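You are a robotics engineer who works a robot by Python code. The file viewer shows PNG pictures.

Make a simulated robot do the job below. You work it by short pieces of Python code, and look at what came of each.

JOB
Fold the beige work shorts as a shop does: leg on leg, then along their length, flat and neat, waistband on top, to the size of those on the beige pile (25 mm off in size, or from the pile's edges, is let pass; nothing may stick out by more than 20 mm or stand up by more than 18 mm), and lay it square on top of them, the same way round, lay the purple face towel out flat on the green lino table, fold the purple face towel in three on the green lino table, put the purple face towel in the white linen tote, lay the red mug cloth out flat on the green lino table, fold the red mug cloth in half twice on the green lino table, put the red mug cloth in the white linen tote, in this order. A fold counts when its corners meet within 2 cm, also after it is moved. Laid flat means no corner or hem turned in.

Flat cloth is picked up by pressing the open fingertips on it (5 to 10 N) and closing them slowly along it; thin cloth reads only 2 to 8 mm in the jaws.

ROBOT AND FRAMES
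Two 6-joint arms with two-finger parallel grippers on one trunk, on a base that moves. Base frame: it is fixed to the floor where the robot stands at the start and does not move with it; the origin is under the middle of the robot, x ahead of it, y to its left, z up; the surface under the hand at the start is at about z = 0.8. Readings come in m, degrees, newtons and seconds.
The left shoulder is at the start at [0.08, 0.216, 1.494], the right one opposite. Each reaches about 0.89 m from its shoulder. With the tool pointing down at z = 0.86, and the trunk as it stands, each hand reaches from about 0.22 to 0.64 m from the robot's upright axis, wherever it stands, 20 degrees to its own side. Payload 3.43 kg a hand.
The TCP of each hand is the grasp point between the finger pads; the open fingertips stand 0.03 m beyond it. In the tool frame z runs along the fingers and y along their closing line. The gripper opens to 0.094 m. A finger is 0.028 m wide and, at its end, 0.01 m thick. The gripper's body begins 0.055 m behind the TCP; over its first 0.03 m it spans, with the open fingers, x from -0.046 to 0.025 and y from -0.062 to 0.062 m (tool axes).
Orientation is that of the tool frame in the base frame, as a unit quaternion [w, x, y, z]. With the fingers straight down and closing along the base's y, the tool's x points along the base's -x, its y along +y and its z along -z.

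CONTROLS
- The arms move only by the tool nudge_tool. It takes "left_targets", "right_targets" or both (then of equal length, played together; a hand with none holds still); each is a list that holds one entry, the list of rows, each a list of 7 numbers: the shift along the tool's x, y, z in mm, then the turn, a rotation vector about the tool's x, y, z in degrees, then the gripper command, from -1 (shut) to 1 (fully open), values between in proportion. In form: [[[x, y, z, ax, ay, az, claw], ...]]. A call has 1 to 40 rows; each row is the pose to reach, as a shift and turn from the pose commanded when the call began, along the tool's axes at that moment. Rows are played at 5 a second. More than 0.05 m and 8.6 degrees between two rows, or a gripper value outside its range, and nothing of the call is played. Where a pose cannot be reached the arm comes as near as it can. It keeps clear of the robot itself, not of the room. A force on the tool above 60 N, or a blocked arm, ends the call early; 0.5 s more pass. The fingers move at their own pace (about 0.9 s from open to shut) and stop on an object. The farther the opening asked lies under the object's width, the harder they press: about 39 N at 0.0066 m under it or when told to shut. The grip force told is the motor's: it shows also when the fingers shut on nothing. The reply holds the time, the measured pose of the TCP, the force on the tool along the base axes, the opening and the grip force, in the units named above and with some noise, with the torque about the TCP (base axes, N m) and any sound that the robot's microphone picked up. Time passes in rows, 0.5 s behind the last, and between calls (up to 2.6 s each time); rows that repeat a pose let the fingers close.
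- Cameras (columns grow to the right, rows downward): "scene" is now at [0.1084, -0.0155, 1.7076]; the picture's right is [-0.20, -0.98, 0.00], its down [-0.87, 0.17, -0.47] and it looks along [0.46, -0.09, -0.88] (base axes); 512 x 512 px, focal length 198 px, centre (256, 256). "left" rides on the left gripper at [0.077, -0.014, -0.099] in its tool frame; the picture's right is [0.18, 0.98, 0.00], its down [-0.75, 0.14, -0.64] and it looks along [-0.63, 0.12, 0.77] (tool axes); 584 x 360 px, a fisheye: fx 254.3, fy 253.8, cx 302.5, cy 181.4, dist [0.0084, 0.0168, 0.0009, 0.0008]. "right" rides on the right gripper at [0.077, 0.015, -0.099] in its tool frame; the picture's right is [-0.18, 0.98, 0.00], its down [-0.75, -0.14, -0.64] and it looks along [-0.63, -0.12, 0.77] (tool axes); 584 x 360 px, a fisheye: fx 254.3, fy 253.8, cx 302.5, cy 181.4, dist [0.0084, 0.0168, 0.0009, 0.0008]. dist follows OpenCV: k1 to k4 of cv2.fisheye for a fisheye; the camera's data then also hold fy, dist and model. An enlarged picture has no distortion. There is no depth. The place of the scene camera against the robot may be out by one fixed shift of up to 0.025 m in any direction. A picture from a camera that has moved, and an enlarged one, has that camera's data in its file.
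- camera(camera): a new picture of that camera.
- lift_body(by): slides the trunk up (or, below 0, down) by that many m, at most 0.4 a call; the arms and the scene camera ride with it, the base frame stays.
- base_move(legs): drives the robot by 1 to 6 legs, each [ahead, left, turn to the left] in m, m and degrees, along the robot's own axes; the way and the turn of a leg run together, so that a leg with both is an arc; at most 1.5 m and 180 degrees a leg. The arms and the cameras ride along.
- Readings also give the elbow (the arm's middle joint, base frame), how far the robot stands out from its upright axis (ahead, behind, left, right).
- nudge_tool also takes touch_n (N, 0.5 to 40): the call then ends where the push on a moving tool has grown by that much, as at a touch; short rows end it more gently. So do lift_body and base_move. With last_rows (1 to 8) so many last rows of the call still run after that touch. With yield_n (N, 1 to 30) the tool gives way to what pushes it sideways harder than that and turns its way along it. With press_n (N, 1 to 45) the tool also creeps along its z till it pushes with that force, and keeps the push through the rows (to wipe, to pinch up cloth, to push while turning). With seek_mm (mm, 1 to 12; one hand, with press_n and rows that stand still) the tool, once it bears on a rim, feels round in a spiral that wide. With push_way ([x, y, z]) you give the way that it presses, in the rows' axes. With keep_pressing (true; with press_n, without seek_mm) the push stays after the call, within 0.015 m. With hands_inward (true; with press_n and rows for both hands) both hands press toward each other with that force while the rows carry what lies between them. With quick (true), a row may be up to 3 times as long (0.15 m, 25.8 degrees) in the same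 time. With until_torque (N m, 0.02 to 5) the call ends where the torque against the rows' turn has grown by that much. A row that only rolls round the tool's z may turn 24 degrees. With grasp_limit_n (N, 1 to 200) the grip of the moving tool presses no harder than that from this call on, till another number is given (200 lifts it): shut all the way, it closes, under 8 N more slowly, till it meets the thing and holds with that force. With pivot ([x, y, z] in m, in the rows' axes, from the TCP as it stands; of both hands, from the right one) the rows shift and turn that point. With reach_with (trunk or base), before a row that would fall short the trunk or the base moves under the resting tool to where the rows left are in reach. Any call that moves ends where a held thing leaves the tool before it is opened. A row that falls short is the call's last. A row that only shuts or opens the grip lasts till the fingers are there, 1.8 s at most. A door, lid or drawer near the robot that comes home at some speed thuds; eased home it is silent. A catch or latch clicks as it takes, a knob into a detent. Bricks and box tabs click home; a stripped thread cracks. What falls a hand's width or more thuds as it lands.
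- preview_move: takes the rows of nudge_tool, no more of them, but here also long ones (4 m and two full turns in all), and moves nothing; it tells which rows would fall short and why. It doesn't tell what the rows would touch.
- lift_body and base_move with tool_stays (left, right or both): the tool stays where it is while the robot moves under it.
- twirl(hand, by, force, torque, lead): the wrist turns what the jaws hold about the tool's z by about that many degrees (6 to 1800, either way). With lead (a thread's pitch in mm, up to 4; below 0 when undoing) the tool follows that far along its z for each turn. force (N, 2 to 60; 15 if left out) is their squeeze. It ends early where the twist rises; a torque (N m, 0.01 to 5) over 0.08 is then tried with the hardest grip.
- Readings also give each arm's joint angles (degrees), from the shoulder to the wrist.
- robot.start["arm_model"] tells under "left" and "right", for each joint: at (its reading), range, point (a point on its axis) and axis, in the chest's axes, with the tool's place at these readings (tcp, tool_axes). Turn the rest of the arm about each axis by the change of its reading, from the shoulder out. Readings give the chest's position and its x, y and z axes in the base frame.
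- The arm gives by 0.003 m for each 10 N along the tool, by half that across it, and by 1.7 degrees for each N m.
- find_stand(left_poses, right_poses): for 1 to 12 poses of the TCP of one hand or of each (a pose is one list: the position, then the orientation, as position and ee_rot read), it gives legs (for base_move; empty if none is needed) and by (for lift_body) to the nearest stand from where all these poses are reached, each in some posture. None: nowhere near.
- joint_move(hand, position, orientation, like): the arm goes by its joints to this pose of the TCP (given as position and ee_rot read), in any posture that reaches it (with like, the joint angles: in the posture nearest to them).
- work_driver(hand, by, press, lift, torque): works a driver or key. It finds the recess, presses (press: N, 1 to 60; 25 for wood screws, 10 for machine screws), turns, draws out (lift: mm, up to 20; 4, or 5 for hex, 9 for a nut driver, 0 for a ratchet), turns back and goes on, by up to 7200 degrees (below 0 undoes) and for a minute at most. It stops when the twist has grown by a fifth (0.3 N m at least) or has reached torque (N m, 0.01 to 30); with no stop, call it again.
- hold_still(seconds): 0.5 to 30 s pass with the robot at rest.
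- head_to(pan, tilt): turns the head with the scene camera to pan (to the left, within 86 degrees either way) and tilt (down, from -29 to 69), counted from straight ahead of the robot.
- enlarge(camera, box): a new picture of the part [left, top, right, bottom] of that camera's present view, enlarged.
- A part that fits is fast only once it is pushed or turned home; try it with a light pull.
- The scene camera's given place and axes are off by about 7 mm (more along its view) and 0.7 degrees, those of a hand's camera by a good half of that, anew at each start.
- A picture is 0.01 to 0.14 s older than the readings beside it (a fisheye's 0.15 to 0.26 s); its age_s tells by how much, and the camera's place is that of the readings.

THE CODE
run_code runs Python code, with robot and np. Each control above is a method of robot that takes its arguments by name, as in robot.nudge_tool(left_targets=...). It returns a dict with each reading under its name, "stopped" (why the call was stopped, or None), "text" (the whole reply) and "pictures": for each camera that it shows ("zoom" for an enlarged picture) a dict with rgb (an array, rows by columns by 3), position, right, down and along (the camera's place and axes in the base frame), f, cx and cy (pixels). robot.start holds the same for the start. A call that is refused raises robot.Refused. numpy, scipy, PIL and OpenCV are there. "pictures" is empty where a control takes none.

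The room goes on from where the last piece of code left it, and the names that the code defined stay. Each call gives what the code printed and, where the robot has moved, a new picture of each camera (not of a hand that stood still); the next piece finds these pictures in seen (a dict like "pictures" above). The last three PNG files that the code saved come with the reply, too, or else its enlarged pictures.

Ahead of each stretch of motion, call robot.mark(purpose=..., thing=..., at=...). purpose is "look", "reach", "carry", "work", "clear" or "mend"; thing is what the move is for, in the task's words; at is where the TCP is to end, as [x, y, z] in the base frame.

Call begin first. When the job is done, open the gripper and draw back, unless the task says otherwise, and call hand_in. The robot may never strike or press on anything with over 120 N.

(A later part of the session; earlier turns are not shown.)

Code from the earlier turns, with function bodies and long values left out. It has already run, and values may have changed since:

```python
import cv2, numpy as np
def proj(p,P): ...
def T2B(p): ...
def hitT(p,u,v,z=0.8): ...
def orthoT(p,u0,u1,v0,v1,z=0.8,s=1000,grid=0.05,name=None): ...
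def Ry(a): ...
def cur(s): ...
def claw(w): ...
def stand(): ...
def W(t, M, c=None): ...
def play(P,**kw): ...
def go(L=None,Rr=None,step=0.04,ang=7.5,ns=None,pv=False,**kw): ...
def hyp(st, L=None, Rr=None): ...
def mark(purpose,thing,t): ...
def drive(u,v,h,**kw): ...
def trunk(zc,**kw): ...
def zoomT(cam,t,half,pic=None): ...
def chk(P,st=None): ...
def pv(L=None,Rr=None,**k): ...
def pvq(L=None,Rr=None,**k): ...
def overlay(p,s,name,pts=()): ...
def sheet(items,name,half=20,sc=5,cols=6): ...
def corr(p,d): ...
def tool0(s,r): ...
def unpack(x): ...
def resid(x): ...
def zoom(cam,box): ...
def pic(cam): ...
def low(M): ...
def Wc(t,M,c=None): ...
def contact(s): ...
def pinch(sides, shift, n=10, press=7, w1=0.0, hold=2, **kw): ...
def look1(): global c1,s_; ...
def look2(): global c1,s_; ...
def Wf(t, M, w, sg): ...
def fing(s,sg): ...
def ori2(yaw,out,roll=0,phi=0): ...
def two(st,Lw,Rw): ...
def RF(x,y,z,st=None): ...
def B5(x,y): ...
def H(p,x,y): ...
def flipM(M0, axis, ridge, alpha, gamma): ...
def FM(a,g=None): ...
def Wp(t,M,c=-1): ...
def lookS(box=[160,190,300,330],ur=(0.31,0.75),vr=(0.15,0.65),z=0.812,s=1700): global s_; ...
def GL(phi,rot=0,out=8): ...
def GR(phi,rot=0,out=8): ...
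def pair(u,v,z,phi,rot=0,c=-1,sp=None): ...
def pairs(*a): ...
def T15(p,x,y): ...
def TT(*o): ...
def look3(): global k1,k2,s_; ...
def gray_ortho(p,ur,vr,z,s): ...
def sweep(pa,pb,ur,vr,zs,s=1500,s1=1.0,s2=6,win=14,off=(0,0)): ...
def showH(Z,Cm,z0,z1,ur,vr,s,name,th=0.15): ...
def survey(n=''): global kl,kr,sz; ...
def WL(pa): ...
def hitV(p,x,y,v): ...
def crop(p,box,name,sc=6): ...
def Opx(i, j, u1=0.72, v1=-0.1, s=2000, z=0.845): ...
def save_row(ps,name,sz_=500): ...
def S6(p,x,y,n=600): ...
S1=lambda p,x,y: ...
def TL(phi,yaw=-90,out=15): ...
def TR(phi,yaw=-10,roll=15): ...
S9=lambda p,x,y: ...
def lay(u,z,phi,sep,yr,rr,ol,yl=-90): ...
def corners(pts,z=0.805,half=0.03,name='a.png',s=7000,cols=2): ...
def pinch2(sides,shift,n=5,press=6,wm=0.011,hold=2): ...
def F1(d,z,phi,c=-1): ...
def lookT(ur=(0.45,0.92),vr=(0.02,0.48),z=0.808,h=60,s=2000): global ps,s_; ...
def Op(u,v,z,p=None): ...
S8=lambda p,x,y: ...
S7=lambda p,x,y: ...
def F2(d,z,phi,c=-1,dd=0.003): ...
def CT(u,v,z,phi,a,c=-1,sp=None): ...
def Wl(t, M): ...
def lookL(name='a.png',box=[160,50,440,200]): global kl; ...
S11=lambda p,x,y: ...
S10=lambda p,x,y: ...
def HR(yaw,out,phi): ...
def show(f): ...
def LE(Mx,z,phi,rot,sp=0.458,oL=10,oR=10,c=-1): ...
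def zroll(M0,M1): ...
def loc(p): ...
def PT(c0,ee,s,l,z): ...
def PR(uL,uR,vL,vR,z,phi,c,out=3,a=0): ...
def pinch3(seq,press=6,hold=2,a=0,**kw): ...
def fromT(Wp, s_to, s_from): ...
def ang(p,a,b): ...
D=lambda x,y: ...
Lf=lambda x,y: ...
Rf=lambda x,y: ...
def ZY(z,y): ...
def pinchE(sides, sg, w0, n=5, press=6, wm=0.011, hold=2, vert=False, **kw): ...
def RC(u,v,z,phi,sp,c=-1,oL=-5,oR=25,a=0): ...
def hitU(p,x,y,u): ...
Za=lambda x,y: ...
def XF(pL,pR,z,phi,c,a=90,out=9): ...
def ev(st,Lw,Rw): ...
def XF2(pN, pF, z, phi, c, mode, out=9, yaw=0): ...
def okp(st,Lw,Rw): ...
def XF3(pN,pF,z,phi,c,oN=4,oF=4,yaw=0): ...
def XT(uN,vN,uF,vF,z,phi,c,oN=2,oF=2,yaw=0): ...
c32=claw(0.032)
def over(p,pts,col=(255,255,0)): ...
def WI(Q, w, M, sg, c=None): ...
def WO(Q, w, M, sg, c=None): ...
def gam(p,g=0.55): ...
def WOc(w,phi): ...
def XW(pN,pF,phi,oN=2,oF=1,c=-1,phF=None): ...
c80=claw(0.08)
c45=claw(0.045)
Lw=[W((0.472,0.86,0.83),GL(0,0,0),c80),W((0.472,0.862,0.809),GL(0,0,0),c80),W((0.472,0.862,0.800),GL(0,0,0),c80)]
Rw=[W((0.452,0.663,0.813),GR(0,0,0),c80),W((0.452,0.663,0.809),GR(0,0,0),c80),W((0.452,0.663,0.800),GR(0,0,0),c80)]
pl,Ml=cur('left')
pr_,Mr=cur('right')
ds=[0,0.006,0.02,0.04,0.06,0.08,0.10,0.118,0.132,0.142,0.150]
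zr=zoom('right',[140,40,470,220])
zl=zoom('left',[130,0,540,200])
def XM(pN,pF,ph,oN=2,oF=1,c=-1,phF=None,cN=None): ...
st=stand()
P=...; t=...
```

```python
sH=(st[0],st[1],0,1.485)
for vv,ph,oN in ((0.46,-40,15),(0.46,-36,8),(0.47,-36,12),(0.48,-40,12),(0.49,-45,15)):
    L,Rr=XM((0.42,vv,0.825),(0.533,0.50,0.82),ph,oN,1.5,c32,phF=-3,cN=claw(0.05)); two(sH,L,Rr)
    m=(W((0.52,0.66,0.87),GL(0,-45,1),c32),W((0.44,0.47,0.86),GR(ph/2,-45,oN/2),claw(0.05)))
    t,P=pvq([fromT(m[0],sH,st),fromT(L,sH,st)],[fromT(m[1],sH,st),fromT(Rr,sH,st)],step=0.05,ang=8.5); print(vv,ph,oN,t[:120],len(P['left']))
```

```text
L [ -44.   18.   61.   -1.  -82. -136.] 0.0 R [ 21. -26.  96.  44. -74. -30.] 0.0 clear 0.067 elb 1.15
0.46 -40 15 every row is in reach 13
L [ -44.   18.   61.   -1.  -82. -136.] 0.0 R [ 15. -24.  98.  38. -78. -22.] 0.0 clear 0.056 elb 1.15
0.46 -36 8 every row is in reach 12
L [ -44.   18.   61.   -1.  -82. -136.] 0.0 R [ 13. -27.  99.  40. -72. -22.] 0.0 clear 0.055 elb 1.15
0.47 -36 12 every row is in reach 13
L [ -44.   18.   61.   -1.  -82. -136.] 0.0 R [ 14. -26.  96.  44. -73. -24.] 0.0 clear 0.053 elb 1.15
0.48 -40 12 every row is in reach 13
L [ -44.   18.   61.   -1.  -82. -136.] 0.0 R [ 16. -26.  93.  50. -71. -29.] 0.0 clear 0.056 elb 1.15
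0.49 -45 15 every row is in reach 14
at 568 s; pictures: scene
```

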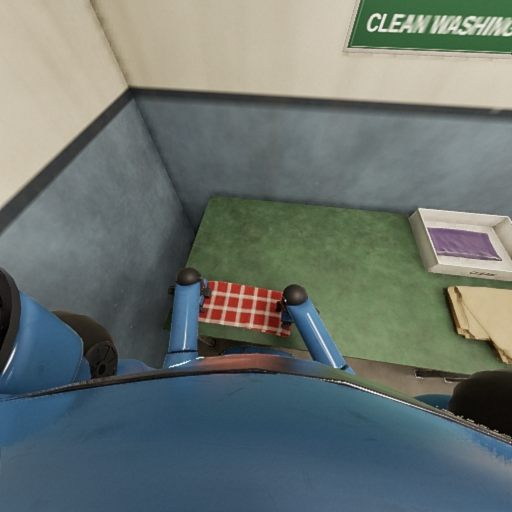

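```python
mark('clear','red mug cloth',(0.473,0.855,0.902))
trunk(1.485)
c50=claw(0.05)
L,Rr=XM((0.42,0.455,0.832),(0.533,0.4935,0.818),-40,15,1.5,c32,phF=-3,cN=c50)
m=(W((0.52,0.64,0.865),GL(0,-50,1),c32),W((0.435,0.465,0.865),GR(-20,-50,8),c50))
t,P=pvq([m[0],L],[m[1],Rr],step=0.04,ang=8.4); print(t,len(P['left']))
if t.startswith('every'):
    mark('reach','red mug cloth',(0.533,0.4935,0.848))
    play(P)
    zl=zoom('left',[230,60,390,220])
    gl=[(u,v,0.804) for u in (0.52,0.53,0.54,0.55) for v in (0.47,0.48,0.49,0.50,0.51)]
    save_row([over(gam(zl,0.7),gl)],'c.png',800)
```

```text
t 569.7 stopped: None | stand [ 0.135  0.587 -0.011  1.485]
  left tip [0.473 0.854 0.87 ] F [ 0.3 -0.8 -1.6] w 0.0805 g 0.0 q [11.3, -14.6, 0.0, 107.5, -0.1, -93.1, -101.3]
  right tip [0.455 0.513 0.87 ] F [-0.1  1.   1.1] w 0.0802 g 0.1 q [-30.7, -12.2, 0.0, 105.6, -0.1, -93.4, -59.2]
right hand would fall short: row 13 (row 13: the arm would meet the robot's body; short by 0.006 m and 5.0 degrees; no clear posture reaches the last pose from here; it d 13
at 570 s; pictures: scene, right, left
```

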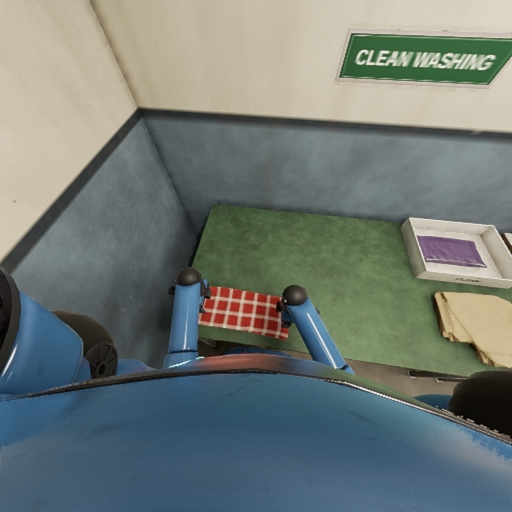

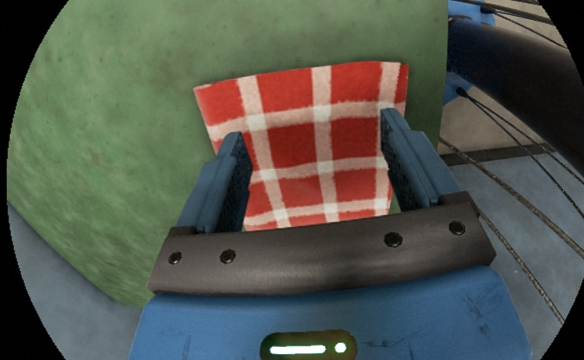

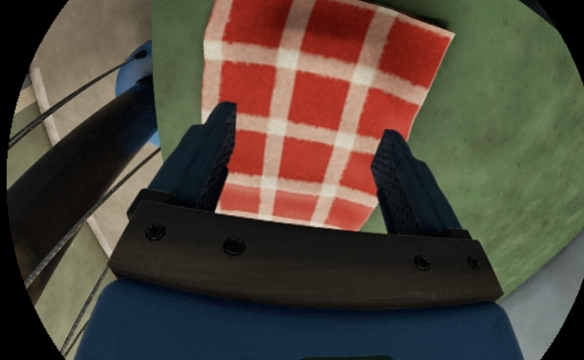

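```python
L,Rr=XM((0.42,0.462,0.832),(0.533,0.4935,0.818),-37,13,1.5,c32,phF=-3,cN=c50)
m=(W((0.52,0.64,0.865),GL(0,-50,1),c32),W((0.435,0.47,0.865),GR(-20,-50,8),c50))
t,P=pvq([m[0],L],[m[1],Rr],step=0.04,ang=8.4); print(t,len(P['left']))
if t.startswith('every'):
    mark('reach','red mug cloth',(0.533,0.4935,0.848))
    play(P)
    zl=zoom('left',[230,60,390,220])
    gl=[(u,v,0.804) for u in (0.52,0.53,0.54,0.55) for v in (0.47,0.48,0.49,0.50,0.51)]
    save_row([over(gam(zl,0.7),gl)],'c.png',800)
```

```text
every row is in reach 13
t 572.8 stopped: None | stand [ 0.135  0.586 -0.011  1.485]
  left tip [0.534 0.493 0.818] F [ 0.8 -0.   0. ] w 0.0314 g 0.0 q [-44.7, 19.0, 0.0, 59.0, -1.2, -81.1, -135.0]
  right tip [0.42  0.462 0.832] F [1.3 3.2 1. ] w 0.0502 g 0.0 q [16.9, -27.1, 0.0, 99.7, 40.5, -74.2, -24.4]
   left joints allow a turn about the tool's z of: [30.0, -300.0] / right joints allow a turn about the tool's z of: [190.0, -140.0]
at 573 s; pictures: scene, right, left, c.png
```

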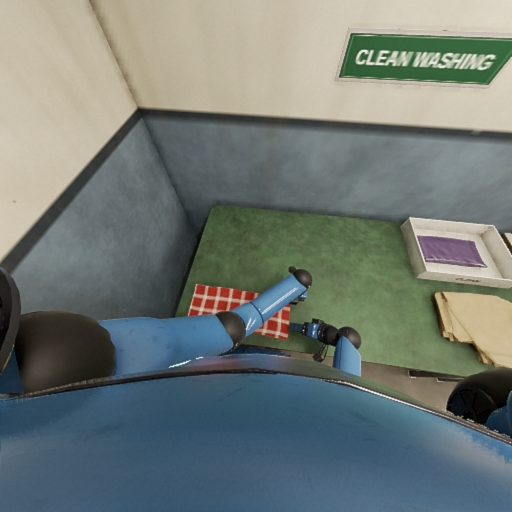

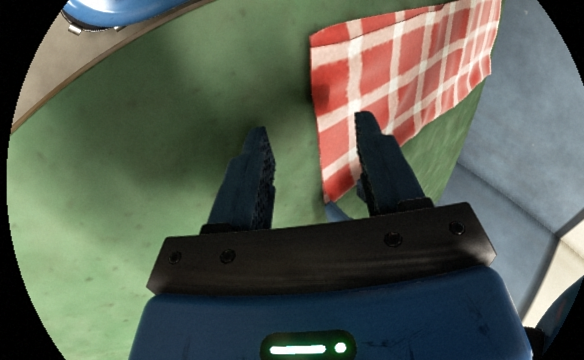

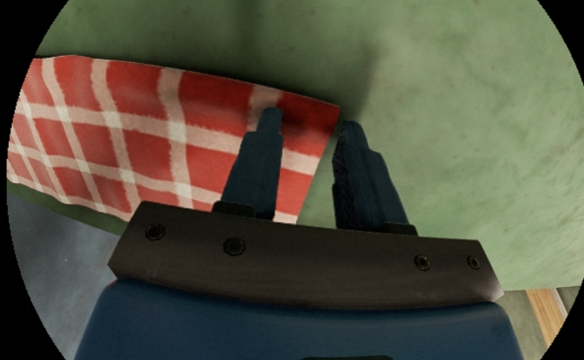

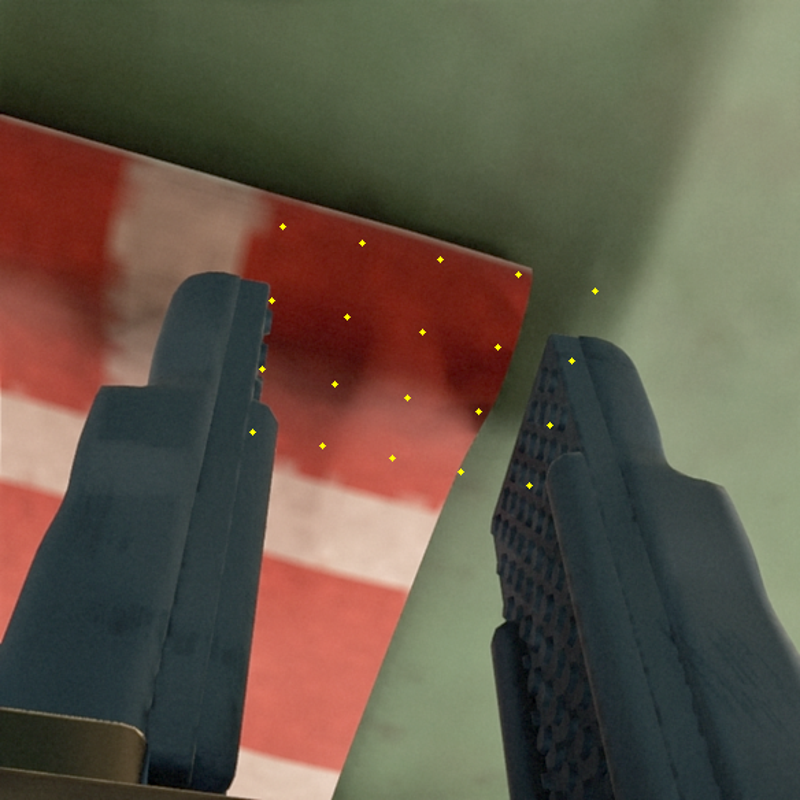

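```python
Mf=GL(-3,-90,1.5)
t,P=pvq([W((0.534,0.4925,0.807),Mf,c32),W((0.534,0.4925,0.799),Mf,c32)],None,step=[0.016,0.004]); print(t)
mark('reach','red mug cloth',(0.534,0.4925,0.832))
play(P,touch_n=6)
mark('work','red mug cloth',(0.534,0.507,0.833))
pinchE(['left'],{'left':-1},0.032,n=5,press=6)
zl=zoom('left',[230,60,390,220]); zr=zoom('right',[270,10,500,240]); save_row([gam(zl,0.7),gam(zr,0.8)],'c.png',700)
```

```text
every row is in reach
t 574.4 stopped: stopped in row 3 (left hand): the force on the tool changed by as much as was asked; the commanded pose now lies on the row's line, as far along as the tool got | stand [ 0.135  0.586 -0.011  1.485]
  left tip [0.535 0.492 0.802] F [-0.7 -0.2  2.3] w 0.0314 g 0.2 q [-44.6, 20.7, 0.0, 53.4, -1.2, -77.1, -134.8]
  right tip [0.419 0.462 0.832] F [1.2 2.3 1.2] w 0.0502 g 0.1 q [16.8, -27.1, 0.0, 99.8, 40.4, -74.2, -24.4]
   left joints allow a turn about the tool's z of: [30.0, -300.0] / stopped in row 3 (left hand): the force on the tool changed by as much as was asked; the commanded pose now lies on the row's line, as far along as the tool got
t 576.1 stopped: None | stand [ 0.134  0.587 -0.011  1.485]
  left tip [0.535 0.506 0.802] F [-2.3 -3.   8. ] w 0.0026 g 9.5 q [-43.2, 18.6, 0.0, 56.6, -0.8, -78.1, -136.5]
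  right tip [0.419 0.462 0.832] F [1.2 2.2 1.2] w 0.0502 g 0.1 q [16.8, -27.1, 0.0, 99.8, 40.4, -74.2, -24.4]
   left joints allow a turn about the tool's z of: [30.0, -300.0]
at 576 s; pictures: scene, left, c.png
```

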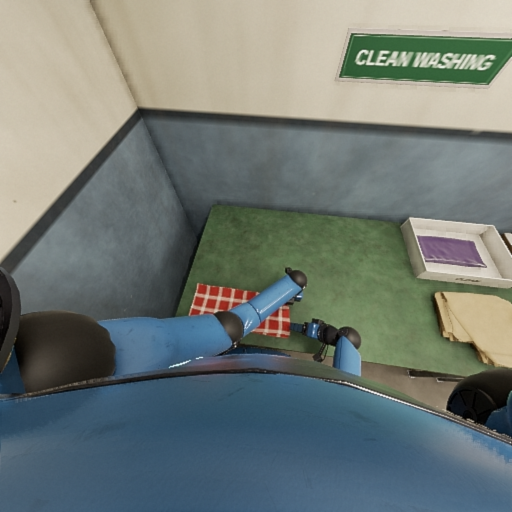

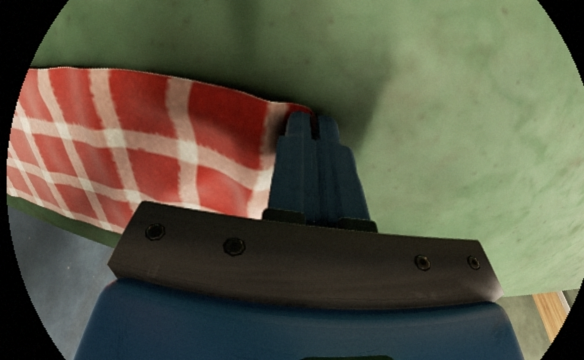

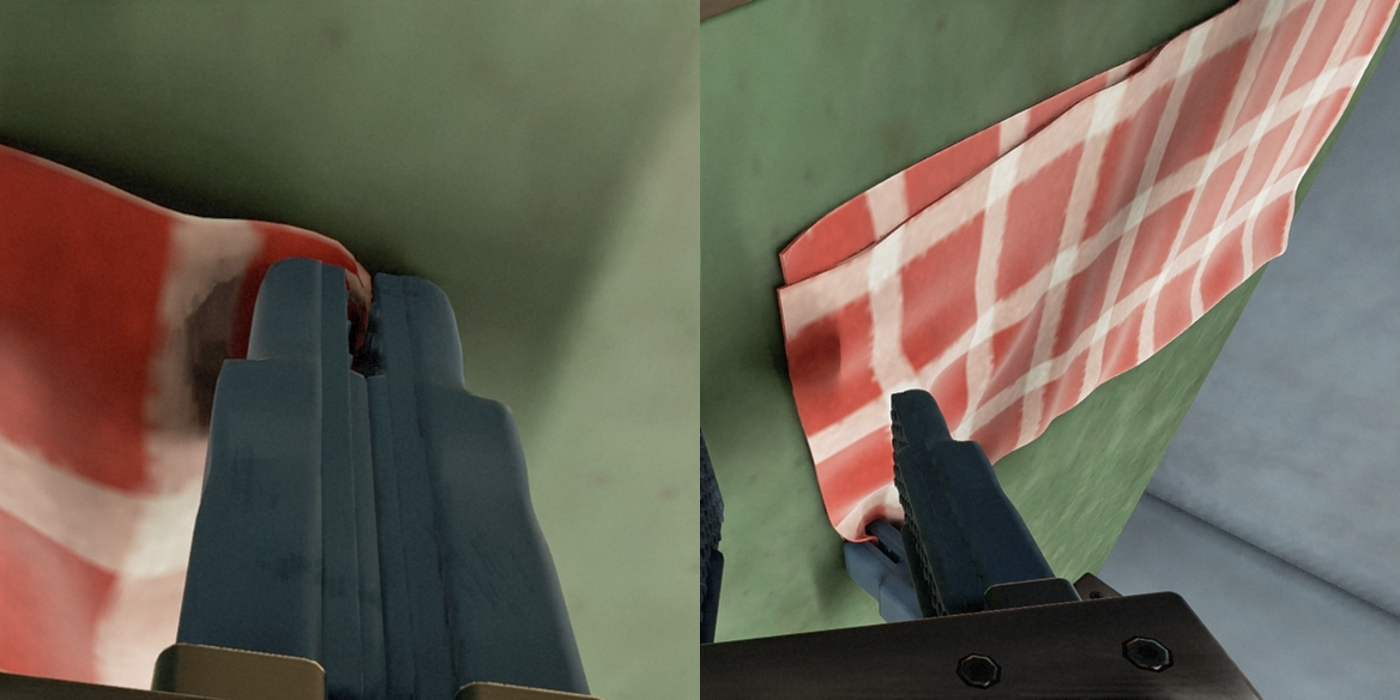

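```python
t,P=pvq([W((0.535,0.51,0.85),GL(-4,-90,1.5),-1),W((0.535,0.521,0.892),GL(-6,-90,1.5),-1)],None,step=0.025); print(t)
mark('work','red mug cloth',(0.535,0.521,0.922))
play(P)
zr=zoom('right',[230,10,460,240]); ps=pic('scene'); x,y=proj(ps,T2B([0.44,0.50,0.83])); z3=zoom('scene',[x-22,y-22,x+22,y+22])
save_row([gam(zr,0.8),gam(z3,0.8)],'c.png',800)
```

```text
every row is in reach
t 577.4 stopped: None | stand [ 0.135  0.587 -0.011  1.485]
  left tip [0.534 0.523 0.89 ] F [ 0.1 -0.1 -2.4] w 0.0023 g 8.9 q [-43.2, 14.6, 0.0, 78.5, -3.7, -98.3, -137.1]
  right tip [0.419 0.462 0.832] F [1.7 1.8 0.7] w 0.0502 g 0.1 q [16.8, -27.1, 0.0, 99.8, 40.4, -74.2, -24.4]
   left joints allow a turn about the tool's z of: [30.0, -300.0]
at 578 s; pictures: scene, left, c.png
```

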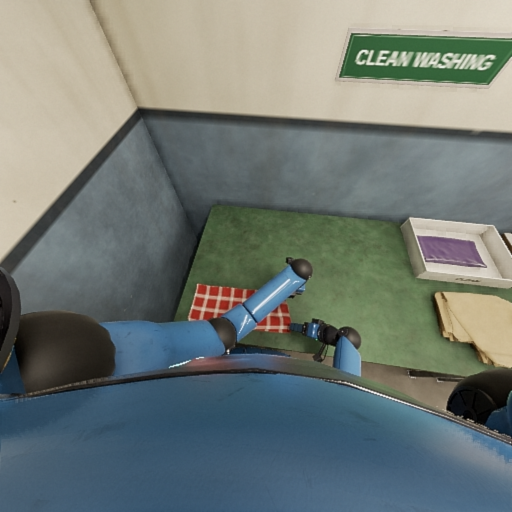

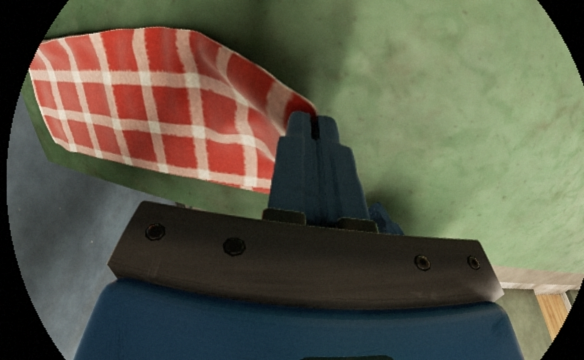

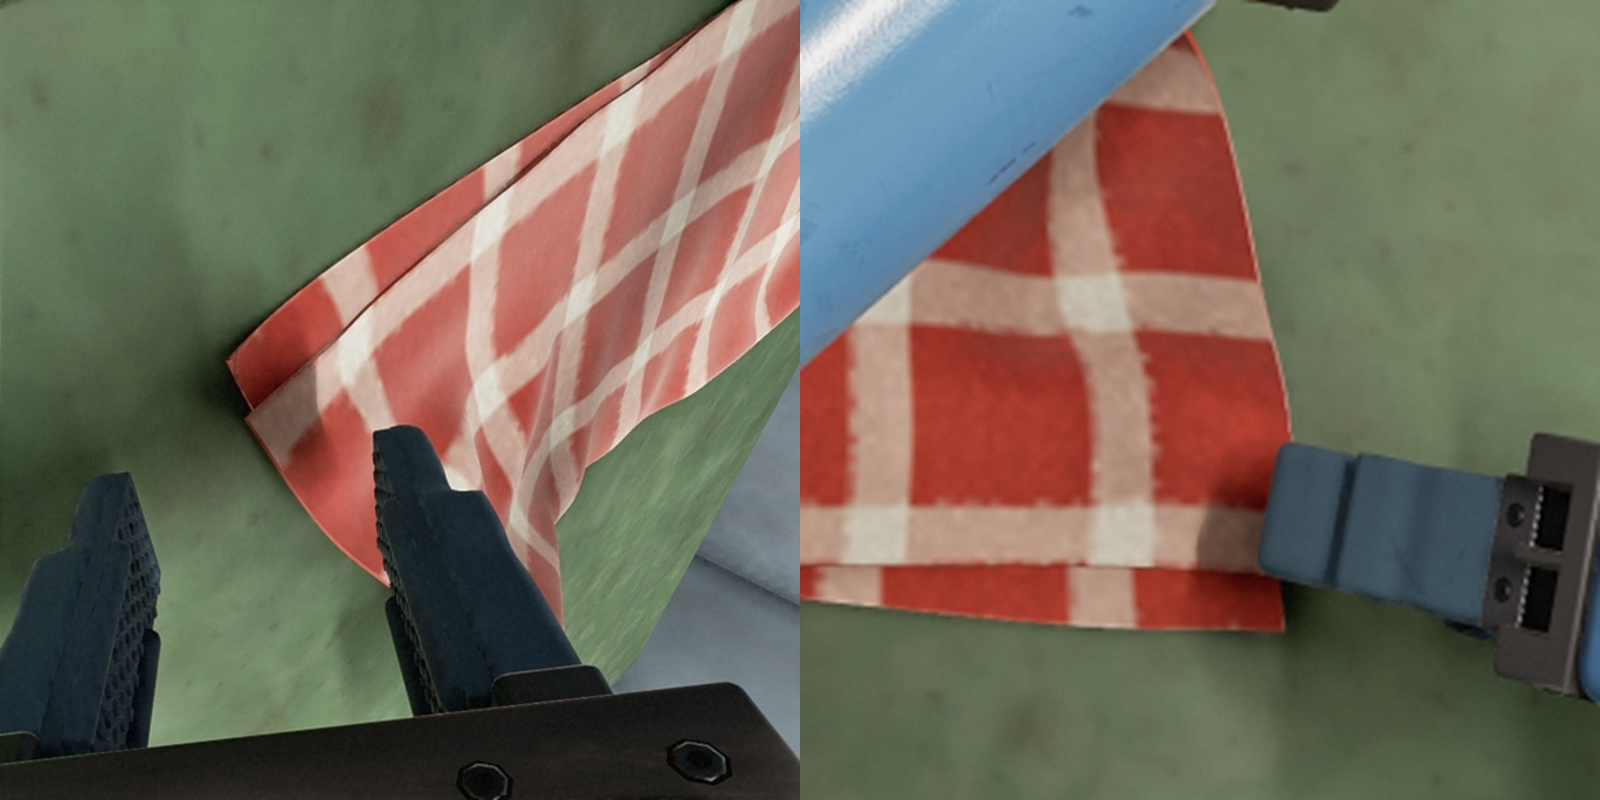

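```python
print('A',TT(S6(zr,228,360,800),S6(z3,484,631,800)))
print('bot s7',TT(S6(zr,322,277,800),S6(z3,338,628,800)))
print('top s7',TT(S6(zr,332,343,800),S6(z3,355,569,800)))
k=584/800
for x,y in ((228,360),(247,417),(283,472),(325,535),(385,583)):
    print((x,y),[hitV(zr,x*k,y*k,v).round(3) for v in (0.488,0.493,0.498)])
for x,y in ((484,631),(492,440),(472,340),(458,283),(420,113)):
    print((x,y),[hitT(z3,x*k,y*k,z).round(3) for z in (0.805,0.83,0.86,0.89)])
print(fing('right',1),fing('right',-1))
```

```text
A (array([0.399, 0.478, 0.807]), [[0.1, -0.8], [0.3, -0.6]])
bot s7 (array([0.396, 0.511, 0.803]), [[0.1, -0.9], [0.3, -0.7]])
top s7 (array([0.409, 0.508, 0.808]), [[0.5, -2.6], [1.2, -2.0]])
(228, 360) [array([0.411, 0.488, 0.791]), array([0.417, 0.493, 0.783]), array([0.422, 0.498, 0.775])]
(247, 417) [array([0.427, 0.488, 0.794]), array([0.434, 0.493, 0.787]), array([0.44 , 0.498, 0.779])]
(283, 472) [array([0.44 , 0.488, 0.807]), array([0.447, 0.493, 0.8  ]), array([0.454, 0.498, 0.793])]
(325, 535) [array([0.454, 0.488, 0.822]), array([0.463, 0.493, 0.816]), array([0.471, 0.498, 0.81 ])]
(385, 583) [array([0.457, 0.488, 0.845]), array([0.465, 0.493, 0.841]), array([0.474, 0.498, 0.836])]
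(484, 631) [array([0.381, 0.461, 0.805]), array([0.377, 0.465, 0.83 ]), array([0.373, 0.47 , 0.86 ]), array([0.368, 0.475, 0.89 ])]
(492, 440) [array([0.43 , 0.46 , 0.805]), array([0.425, 0.464, 0.83 ]), array([0.419, 0.469, 0.86 ]), array([0.412, 0.474, 0.89 ])]
(472, 340) [array([0.456, 0.466, 0.805]), array([0.45, 0.47, 0.83]), array([0.443, 0.475, 0.86 ]), array([0.436, 0.479, 0.89 ])]
(458, 283) [array([0.471, 0.471, 0.805]), array([0.465, 0.474, 0.83 ]), array([0.457, 0.479, 0.86 ]), array([0.45 , 0.483, 0.89 ])]
(420, 113) [array([0.518, 0.483, 0.805]), array([0.51 , 0.486, 0.83 ]), array([0.501, 0.49 , 0.86 ]), array([0.492, 0.494, 0.89 ])]
[0.406 0.484 0.845] [0.406 0.444 0.815]
at 578 s; pictures: none, as the robot has not moved
```

```python
def edge3(pa,A,pb,B,n=800,zs=np.arange(0.80,0.93,0.001)):
    # for image points A of camera pa find the height at which they fall on the polyline B of camera pb
    B=np.array([S6(pb,x,y,n)[1:] for x,y in B]); out=[]
    for x,y in A:
        best=None
        for z in zs:
            Pt=hitT(pa,*S6(pa,x,y,n)[1:],z); q=np.array(proj(pb,T2B(Pt)))
            d=min(np.linalg.norm(q-(a+np.clip((q-a)@(b-a)/((b-a)@(b-a)),0,1)*(b-a))) for a,b in zip(B[:-1],B[1:]))
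            if best is None or d<best[0]: best=(d,Pt)
        out.append((best[1].round(3),round(best[0],1)))
    return out
for r in edge3(zr,[(228,360),(247,417),(283,472),(325,535),(385,583)],z3,[(484,631),(483,573),(492,440),(472,340),(458,283),(420,113),(385,35)]): print(r)
```

```text
(array([0.399, 0.478, 0.807]), np.float64(0.6))
(array([0.414, 0.478, 0.809]), np.float64(0.6))
(array([0.427, 0.479, 0.819]), np.float64(0.3))
(array([0.445, 0.483, 0.829]), np.float64(0.6))
(array([0.457, 0.488, 0.845]), np.float64(0.2))
at 578 s; pictures: none, as the robot has not moved
```

```python
t,P=pvq([W((0.540,0.523,0.917),GL(-6,-90,1.5),-1)],None,step=0.015); print(t)
mark('work','red mug cloth',(0.540,0.523,0.947))
play(P)
zr=zoom('right',[230,10,460,240]); ps=pic('scene'); x,y=proj(ps,T2B([0.44,0.50,0.83])); z3=zoom('scene',[x-22,y-22,x+22,y+22])
save_row([gam(zr,0.8),gam(z3,0.8)],'c.png',800)
```

```text
every row is in reach
t 578.4 stopped: None | stand [ 0.135  0.587 -0.011  1.485]
  left tip [0.54  0.524 0.914] F [-0.7 -1.9 -1.4] w 0.0023 g 9.0 q [-42.6, 15.0, 0.0, 82.2, -3.8, -102.6, -138.0]
  right tip [0.419 0.462 0.832] F [1.6 1.7 0.7] w 0.0502 g 0.2 q [16.8, -27.1, 0.0, 99.8, 40.4, -74.2, -24.4]
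   left joints allow a turn about the tool's z of: [30.0, -310.0]
at 578 s; pictures: scene, left, c.png
```

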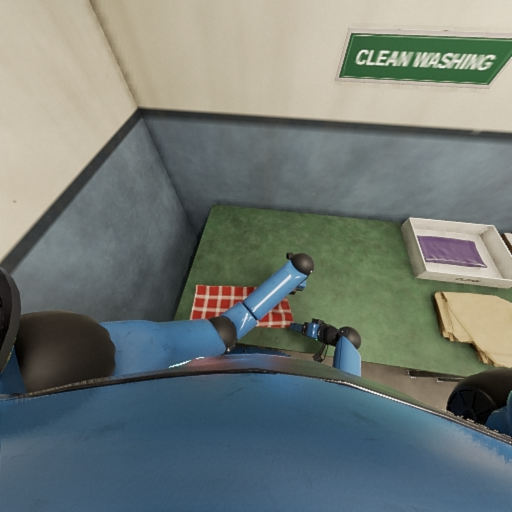

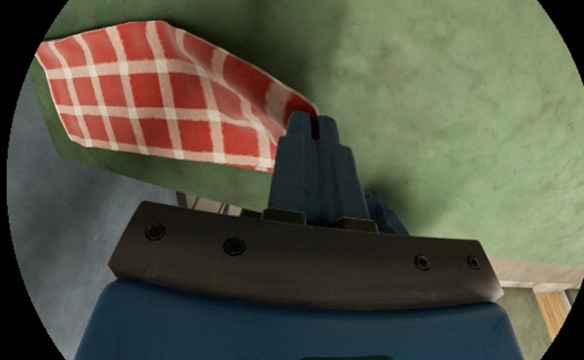

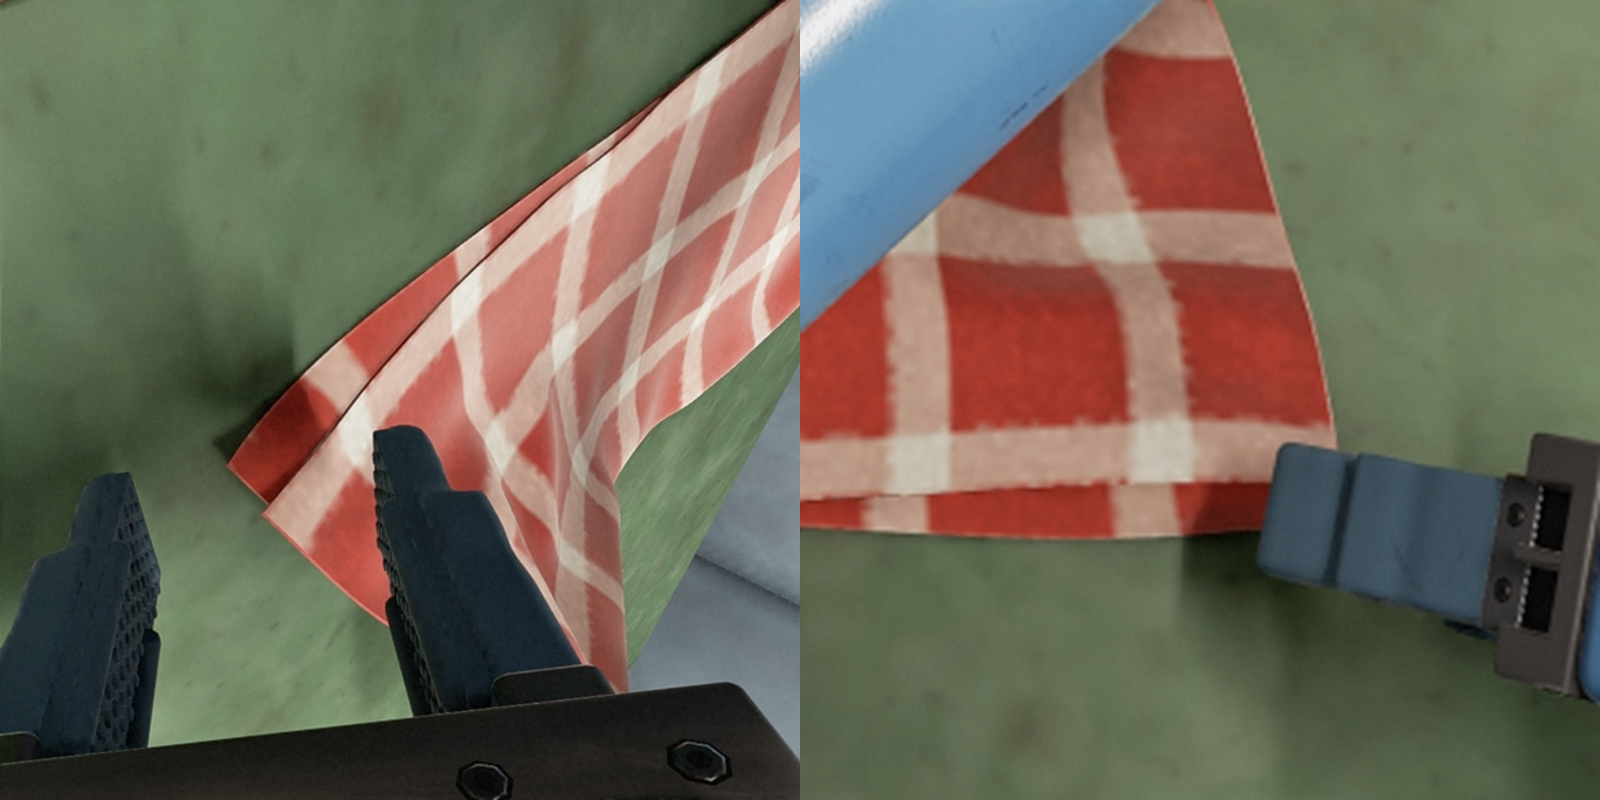

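```python
for r in edge3(zr,[(228,465),(263,514),(305,558),(385,624)],z3,[(545,530),(536,448),(520,350),(498,268),(482,213),(432,57),(412,0)]): print(r)
print('bot s7',TT(S6(zr,302,378,800),S6(z3,382,538,800)))
print('bot s7b',TT(S6(zr,340,338,800),S6(z3,314,538,800)))
print('top s7',TT(S6(zr,338,423,800),S6(z3,394,483,800)))
print('top s7 in',TT(S6(zr,362,468,800),S6(z3,388,420,800)))
```

```text
(array([0.42 , 0.468, 0.813]), np.float64(8.1))
(array([0.431, 0.468, 0.823]), np.float64(0.2))
(array([0.442, 0.472, 0.833]), np.float64(0.8))
(array([0.462, 0.481, 0.852]), np.float64(0.2))
bot s7 (array([0.418, 0.502, 0.803]), [[0.4, -2.2], [1.5, -1.5]])
bot s7b (array([0.416, 0.518, 0.801]), [[0.2, -1.1], [0.8, -0.7]])
top s7 (array([0.427, 0.502, 0.816]), [[-0.2, 0.7], [-0.2, 0.6]])
top s7 in (array([0.441, 0.504, 0.822]), [[0.1, -0.4], [0.5, -0.2]])
at 578 s; pictures: none, as the robot has not moved
```

```python
def MS(ph,th): return Ry(-th)@GR(ph,-90,0)
Ms=MS(-46,28); print(Ms.round(2))
def WLow(Q,w,M,c=None): return W(np.array(Q)+M[:,1]*w/2,M,claw(w) if c is None else c)
way=[WLow((0.438,0.460,0.8175),0.042,MS(-41,22)),WLow((0.442,0.476,0.8155),0.042,MS(-44,28)),WLow((0.442,0.488,0.8155),0.042,Ms)]
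for w_ in way:
    p,M,c=w_; print(min((p+M@np.array([x,-0.021-y,0.03]))[2] for x in (-0.014,0.014) for y in (0,0.01)).round(4),'cam',(p+M@np.array([0.077,0,-0.099])).round(3),'body',min((p+M@np.array([x,y,-0.055]))[2] for x in (-0.046,0.025) for y in (-0.062,0.062)).round(3))
t,P=pvq(way if False else None,way,step=0.012); print(t,len(P['right'])); chk(P)
```

```text
[[-0.88 -0.34  0.33]
 [-0.    0.69  0.72]
 [-0.47  0.64 -0.61]]
0.8062 cam [0.325 0.391 0.892] body 0.843
0.8028 cam [0.324 0.401 0.874] body 0.833
0.8026 cam [0.325 0.41  0.872] body 0.83
every row is in reach 5
0 [ -43.   15.   82.   -4. -103. -138.] 0.0 [ 17. -27.  97.  45. -73. -34.] 0.0 clear 0.102 elb 1.14 1.14
1 [ -43.   15.   82.   -4. -103. -138.] 0.0 [ 18. -26.  95.  48. -72. -43.] 0.0 clear 0.100 elb 1.14 1.14
2 [ -43.   15.   82.   -4. -103. -138.] 0.0 [ 17. -26.  93.  52. -70. -48.] 0.0 clear 0.100 elb 1.14 1.14
3 [ -43.   15.   82.   -4. -103. -138.] 0.0 [ 17. -26.  91.  55. -68. -52.] 0.0 clear 0.100 elb 1.14 1.14
4 [ -43.   15.   82.   -4. -103. -138.] 0.0 [ 15. -26.  90.  57. -67. -52.] 0.0 clear 0.097 elb 1.14 1.14
at 578 s; pictures: scene
```

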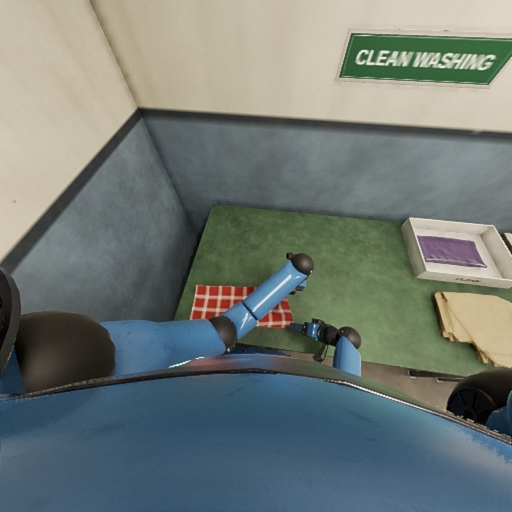

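```python
mark('reach','red mug cloth',way[-1][0])
play(P)
zr=zoom('right',[220,30,420,230]); ps=pic('scene'); x,y=proj(ps,T2B([0.44,0.50,0.83])); z3=zoom('scene',[x-18,y-18,x+18,y+18])
save_row([gam(zr,0.7),gam(z3,0.8)],'c.png',800)
```

```text
t 579.8 stopped: None | stand [ 0.135  0.586 -0.011  1.485]
  left tip [0.54  0.524 0.914] F [-0.6 -1.5 -1.5] w 0.0023 g 8.9 q [-42.6, 15.0, 0.0, 82.2, -3.8, -102.5, -138.0]
  right tip [0.434 0.503 0.829] F [ 1.8  1.9 -0.2] w 0.0422 g 0.0 q [14.3, -25.8, 0.0, 90.6, 57.3, -67.1, -51.2]
   right joints allow a turn about the tool's z of: [220.0, -120.0]
at 580 s; pictures: scene, right, c.png
```

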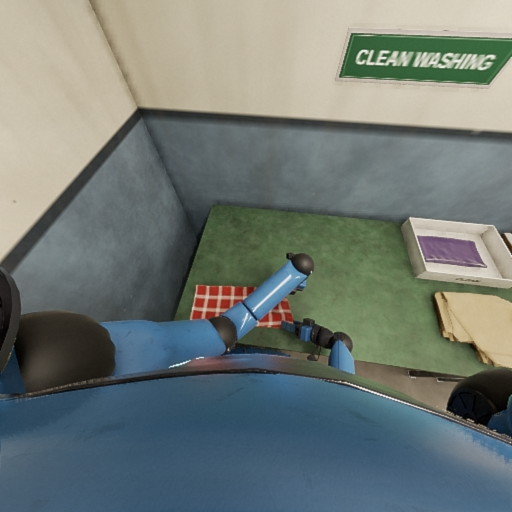

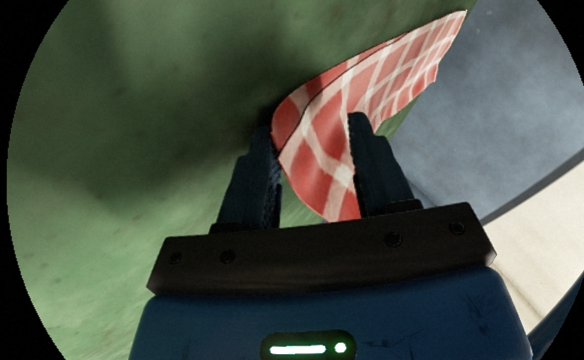

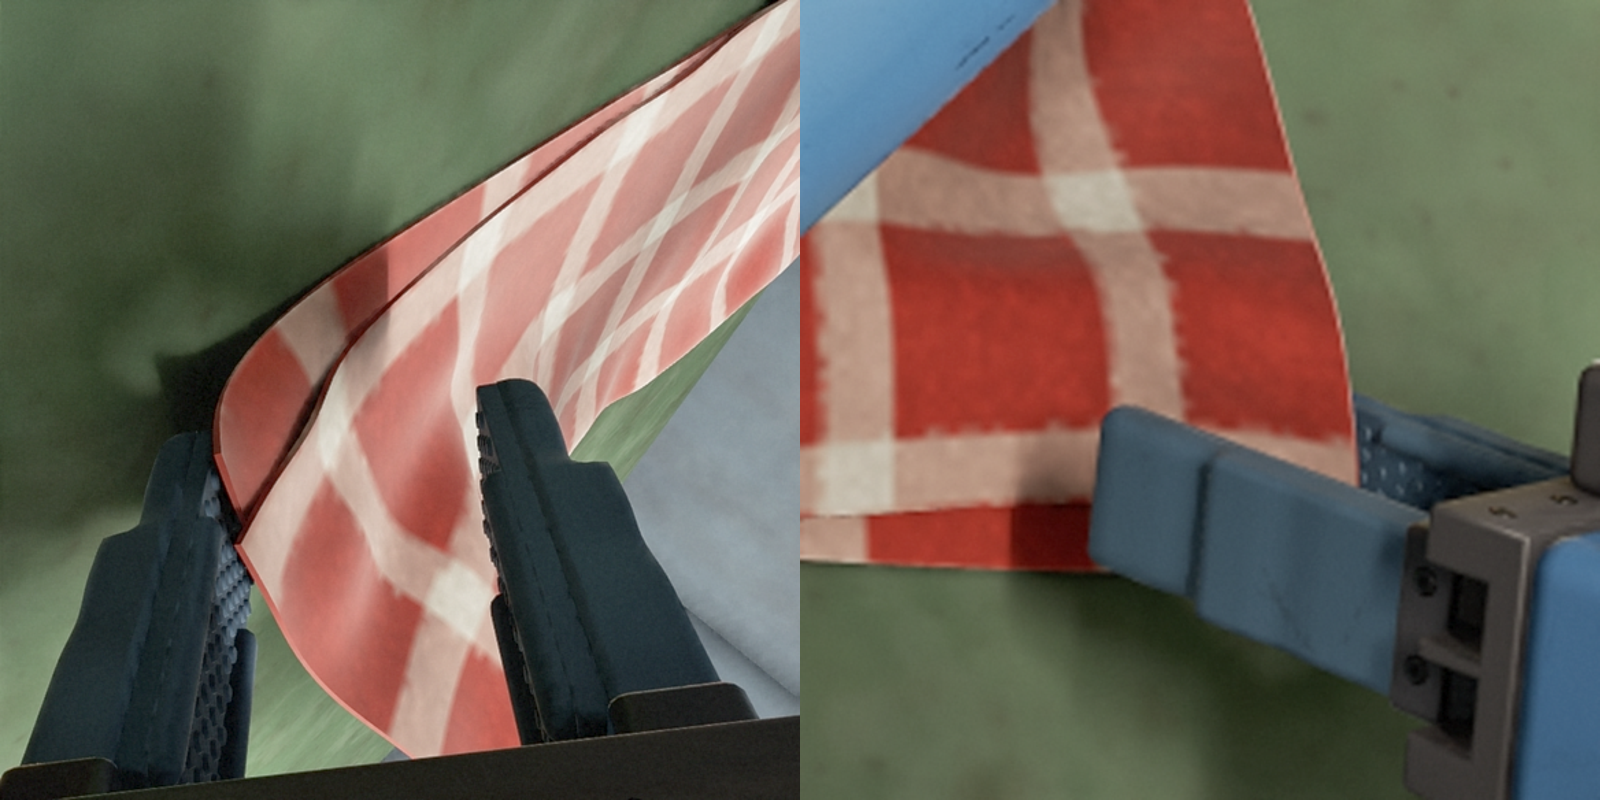

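```python
p,M=cur('right'); t0=p+0.03*M[:,2]; t1=np.array([0.4315,0.4975,0.8225])
rows=[W(t0+(t1-t0)*f,M,claw(w)) for f,w in ((0.35,0.028),(0.7,0.014))]+[W(t1,M,-1)]*3
mark('work','red mug cloth',rows[-1][0])
play({'right':rows},grasp_limit_n=2.5)
zr=zoom('right',[220,30,420,230]); ps=pic('scene'); x,y=proj(ps,T2B([0.44,0.50,0.83])); z3=zoom('scene',[x-18,y-18,x+18,y+18])
save_row([gam(zr,0.7),gam(z3,0.8)],'c.png',800)
```

```text
t 581.5 stopped: None | stand [ 0.135  0.587 -0.011  1.485]
  left tip [0.54  0.524 0.914] F [-0.6 -1.5 -1.4] w 0.0023 g 8.8 q [-42.6, 15.0, 0.0, 82.2, -3.8, -102.5, -138.0]
  right tip [0.431 0.498 0.823] F [1.8 2.1 0.9] w 0.0224 g 0.1 q [16.3, -25.3, 0.0, 89.1, 56.8, -68.4, -53.3]
   right joints allow a turn about the tool's z of: [220.0, -110.0]
at 582 s; pictures: scene, right, c.png
```

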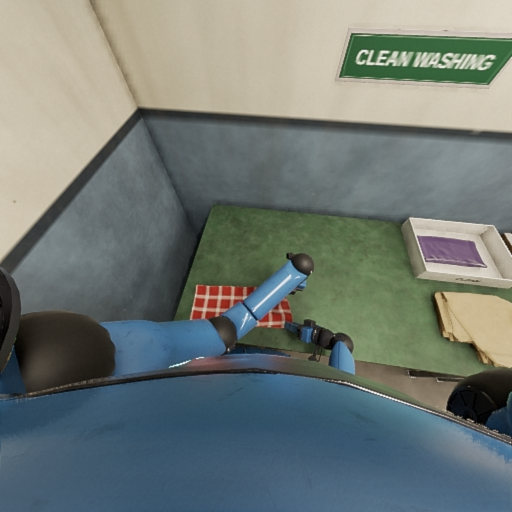

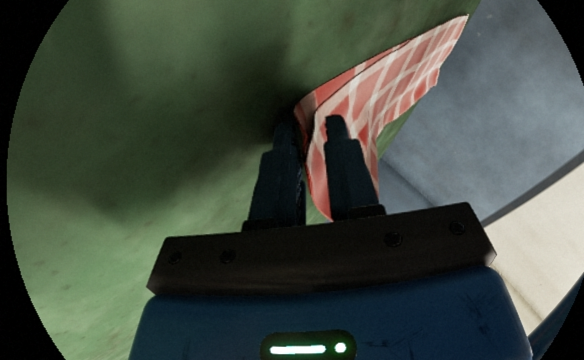

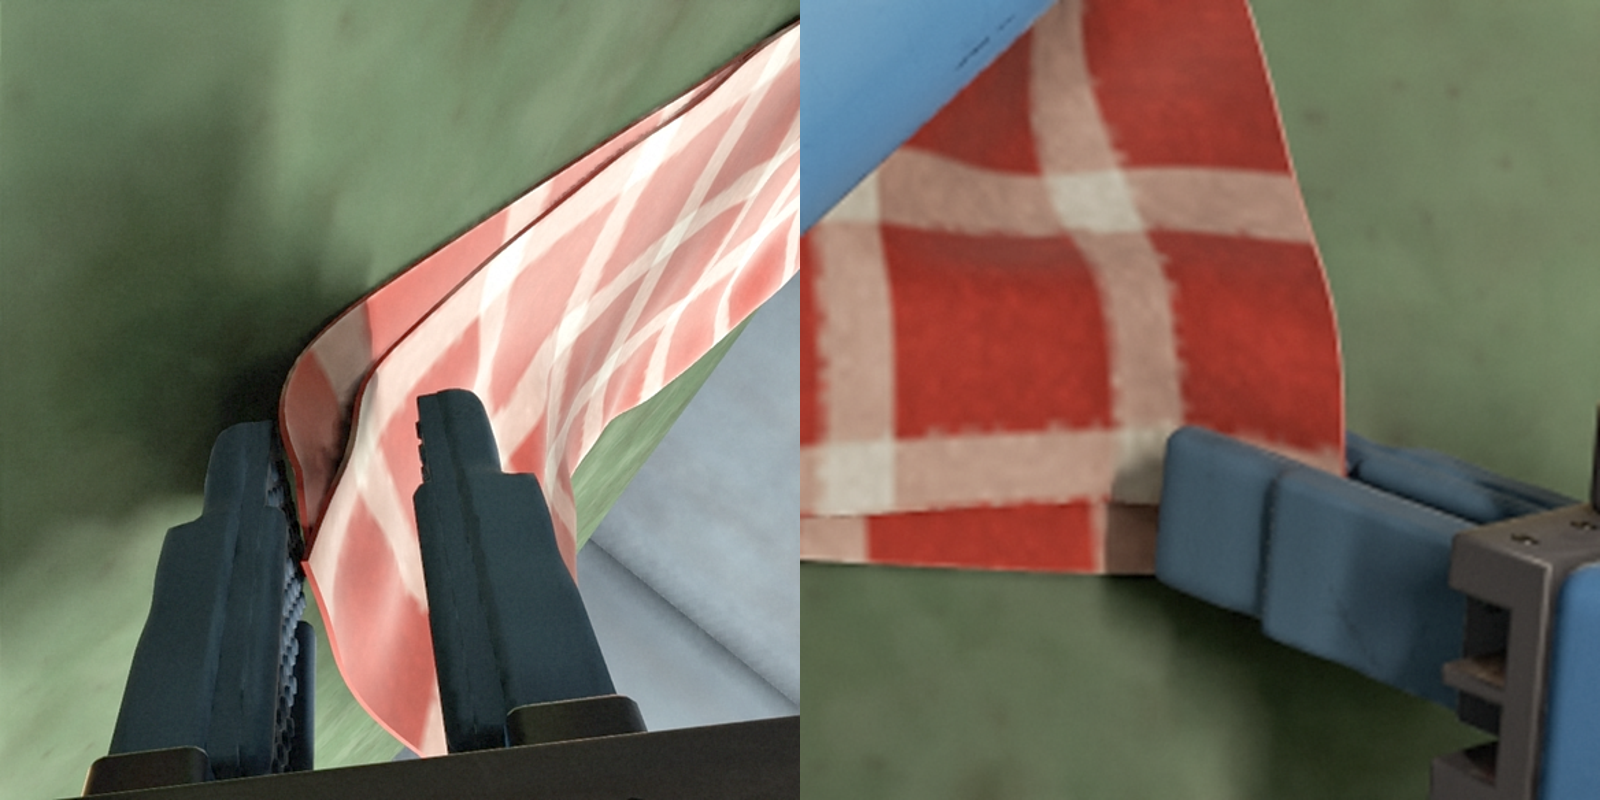

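```python
r=robot.camera(camera='right'); print({k:r[k] for k in r if 'grip' in k or k=='clock'})
zr=zoom('right',[240,50,400,210]); save_row([gam(zr,0.7)],'c.png',800)
```

```text
{}
at 583 s; pictures: c.png
```

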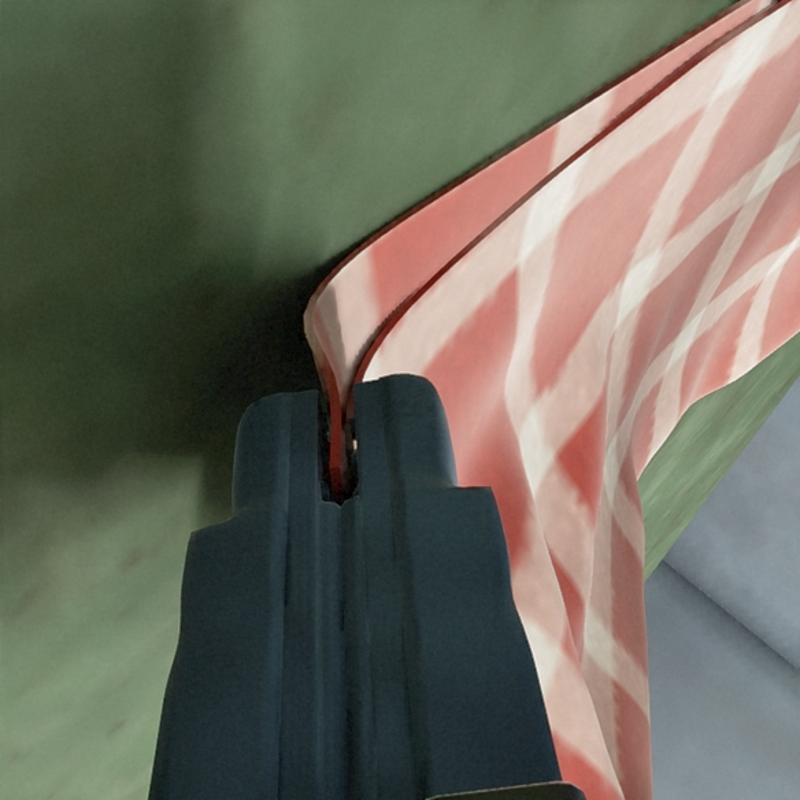

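```python
way=[W((0.418,0.505,0.855),MS(-34,19),-1),W((0.403,0.516,0.89),MS(-21,9),-1),W((0.397,0.524,0.914),MS(-10,2),-1)]
t,P=pvq(None,way,step=0.025); print(t,len(P['right'])); chk(P)
if t.startswith('every'):
    mark('work','red mug cloth',(0.397,0.52,0.944))
    play(P)
    zr=zoom('right',[240,50,400,210]); ps=pic('scene'); x,y=proj(ps,T2B([0.46,0.53,0.92])); z3=zoom('scene',[x-26,y-26,x+26,y+26])
    save_row([gam(zr,0.7),gam(z3,0.7)],'c.png',800)
```

```text
every row is in reach 7
0 [ -43.   15.   82.   -4. -103. -138.] 0.0 [  8. -29.  98.  49. -64. -38.] 0.0 clear 0.090 elb 1.14 1.15
1 [ -43.   15.   82.   -4. -103. -138.] 0.0 [ -1. -31. 106.  39. -62. -20.] 0.0 clear 0.078 elb 1.14 1.16
2 [ -43.   15.   82.   -4. -103. -138.] 0.0 [ -8. -32. 111.  31. -63.  -6.] 0.0 clear 0.069 elb 1.14 1.16
3 [ -43.   15.   82.   -4. -103. -138.] 0.0 [-15. -31. 115.  23. -67.   6.] 0.0 clear 0.063 elb 1.14 1.16
4 [ -43.   15.   82.   -4. -103. -138.] 0.0 [-22. -30. 118.  17. -73.  17.] 0.0 clear 0.058 elb 1.14 1.15
5 [ -43.   15.   82.   -4. -103. -138.] 0.0 [-28. -27. 121.  11. -81.  26.] 0.0 clear 0.046 elb 1.14 1.15
6 [ -43.   15.   82.   -4. -103. -138.] 0.0 [-33. -24. 122.   7. -91.  33.] 0.0 clear 0.018 elb 1.14 1.14
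t 584.6 stopped: None | stand [ 0.135  0.587 -0.011  1.485]
  left tip [0.539 0.525 0.914] F [-3.2 -0.2 -0.4] w 0.0023 g 8.7 q [-42.6, 15.0, 0.0, 82.2, -3.8, -102.6, -138.0]
  right tip [0.398 0.525 0.914] F [ 2.7  2.3 -0.8] w 0.003 g 5.4 q [-33.0, -23.4, 0.0, 121.6, 7.1, -91.4, 33.5]
   right joints allow a turn about the tool's z of: [130.0, -200.0]
at 585 s; pictures: scene, right, c.png
```

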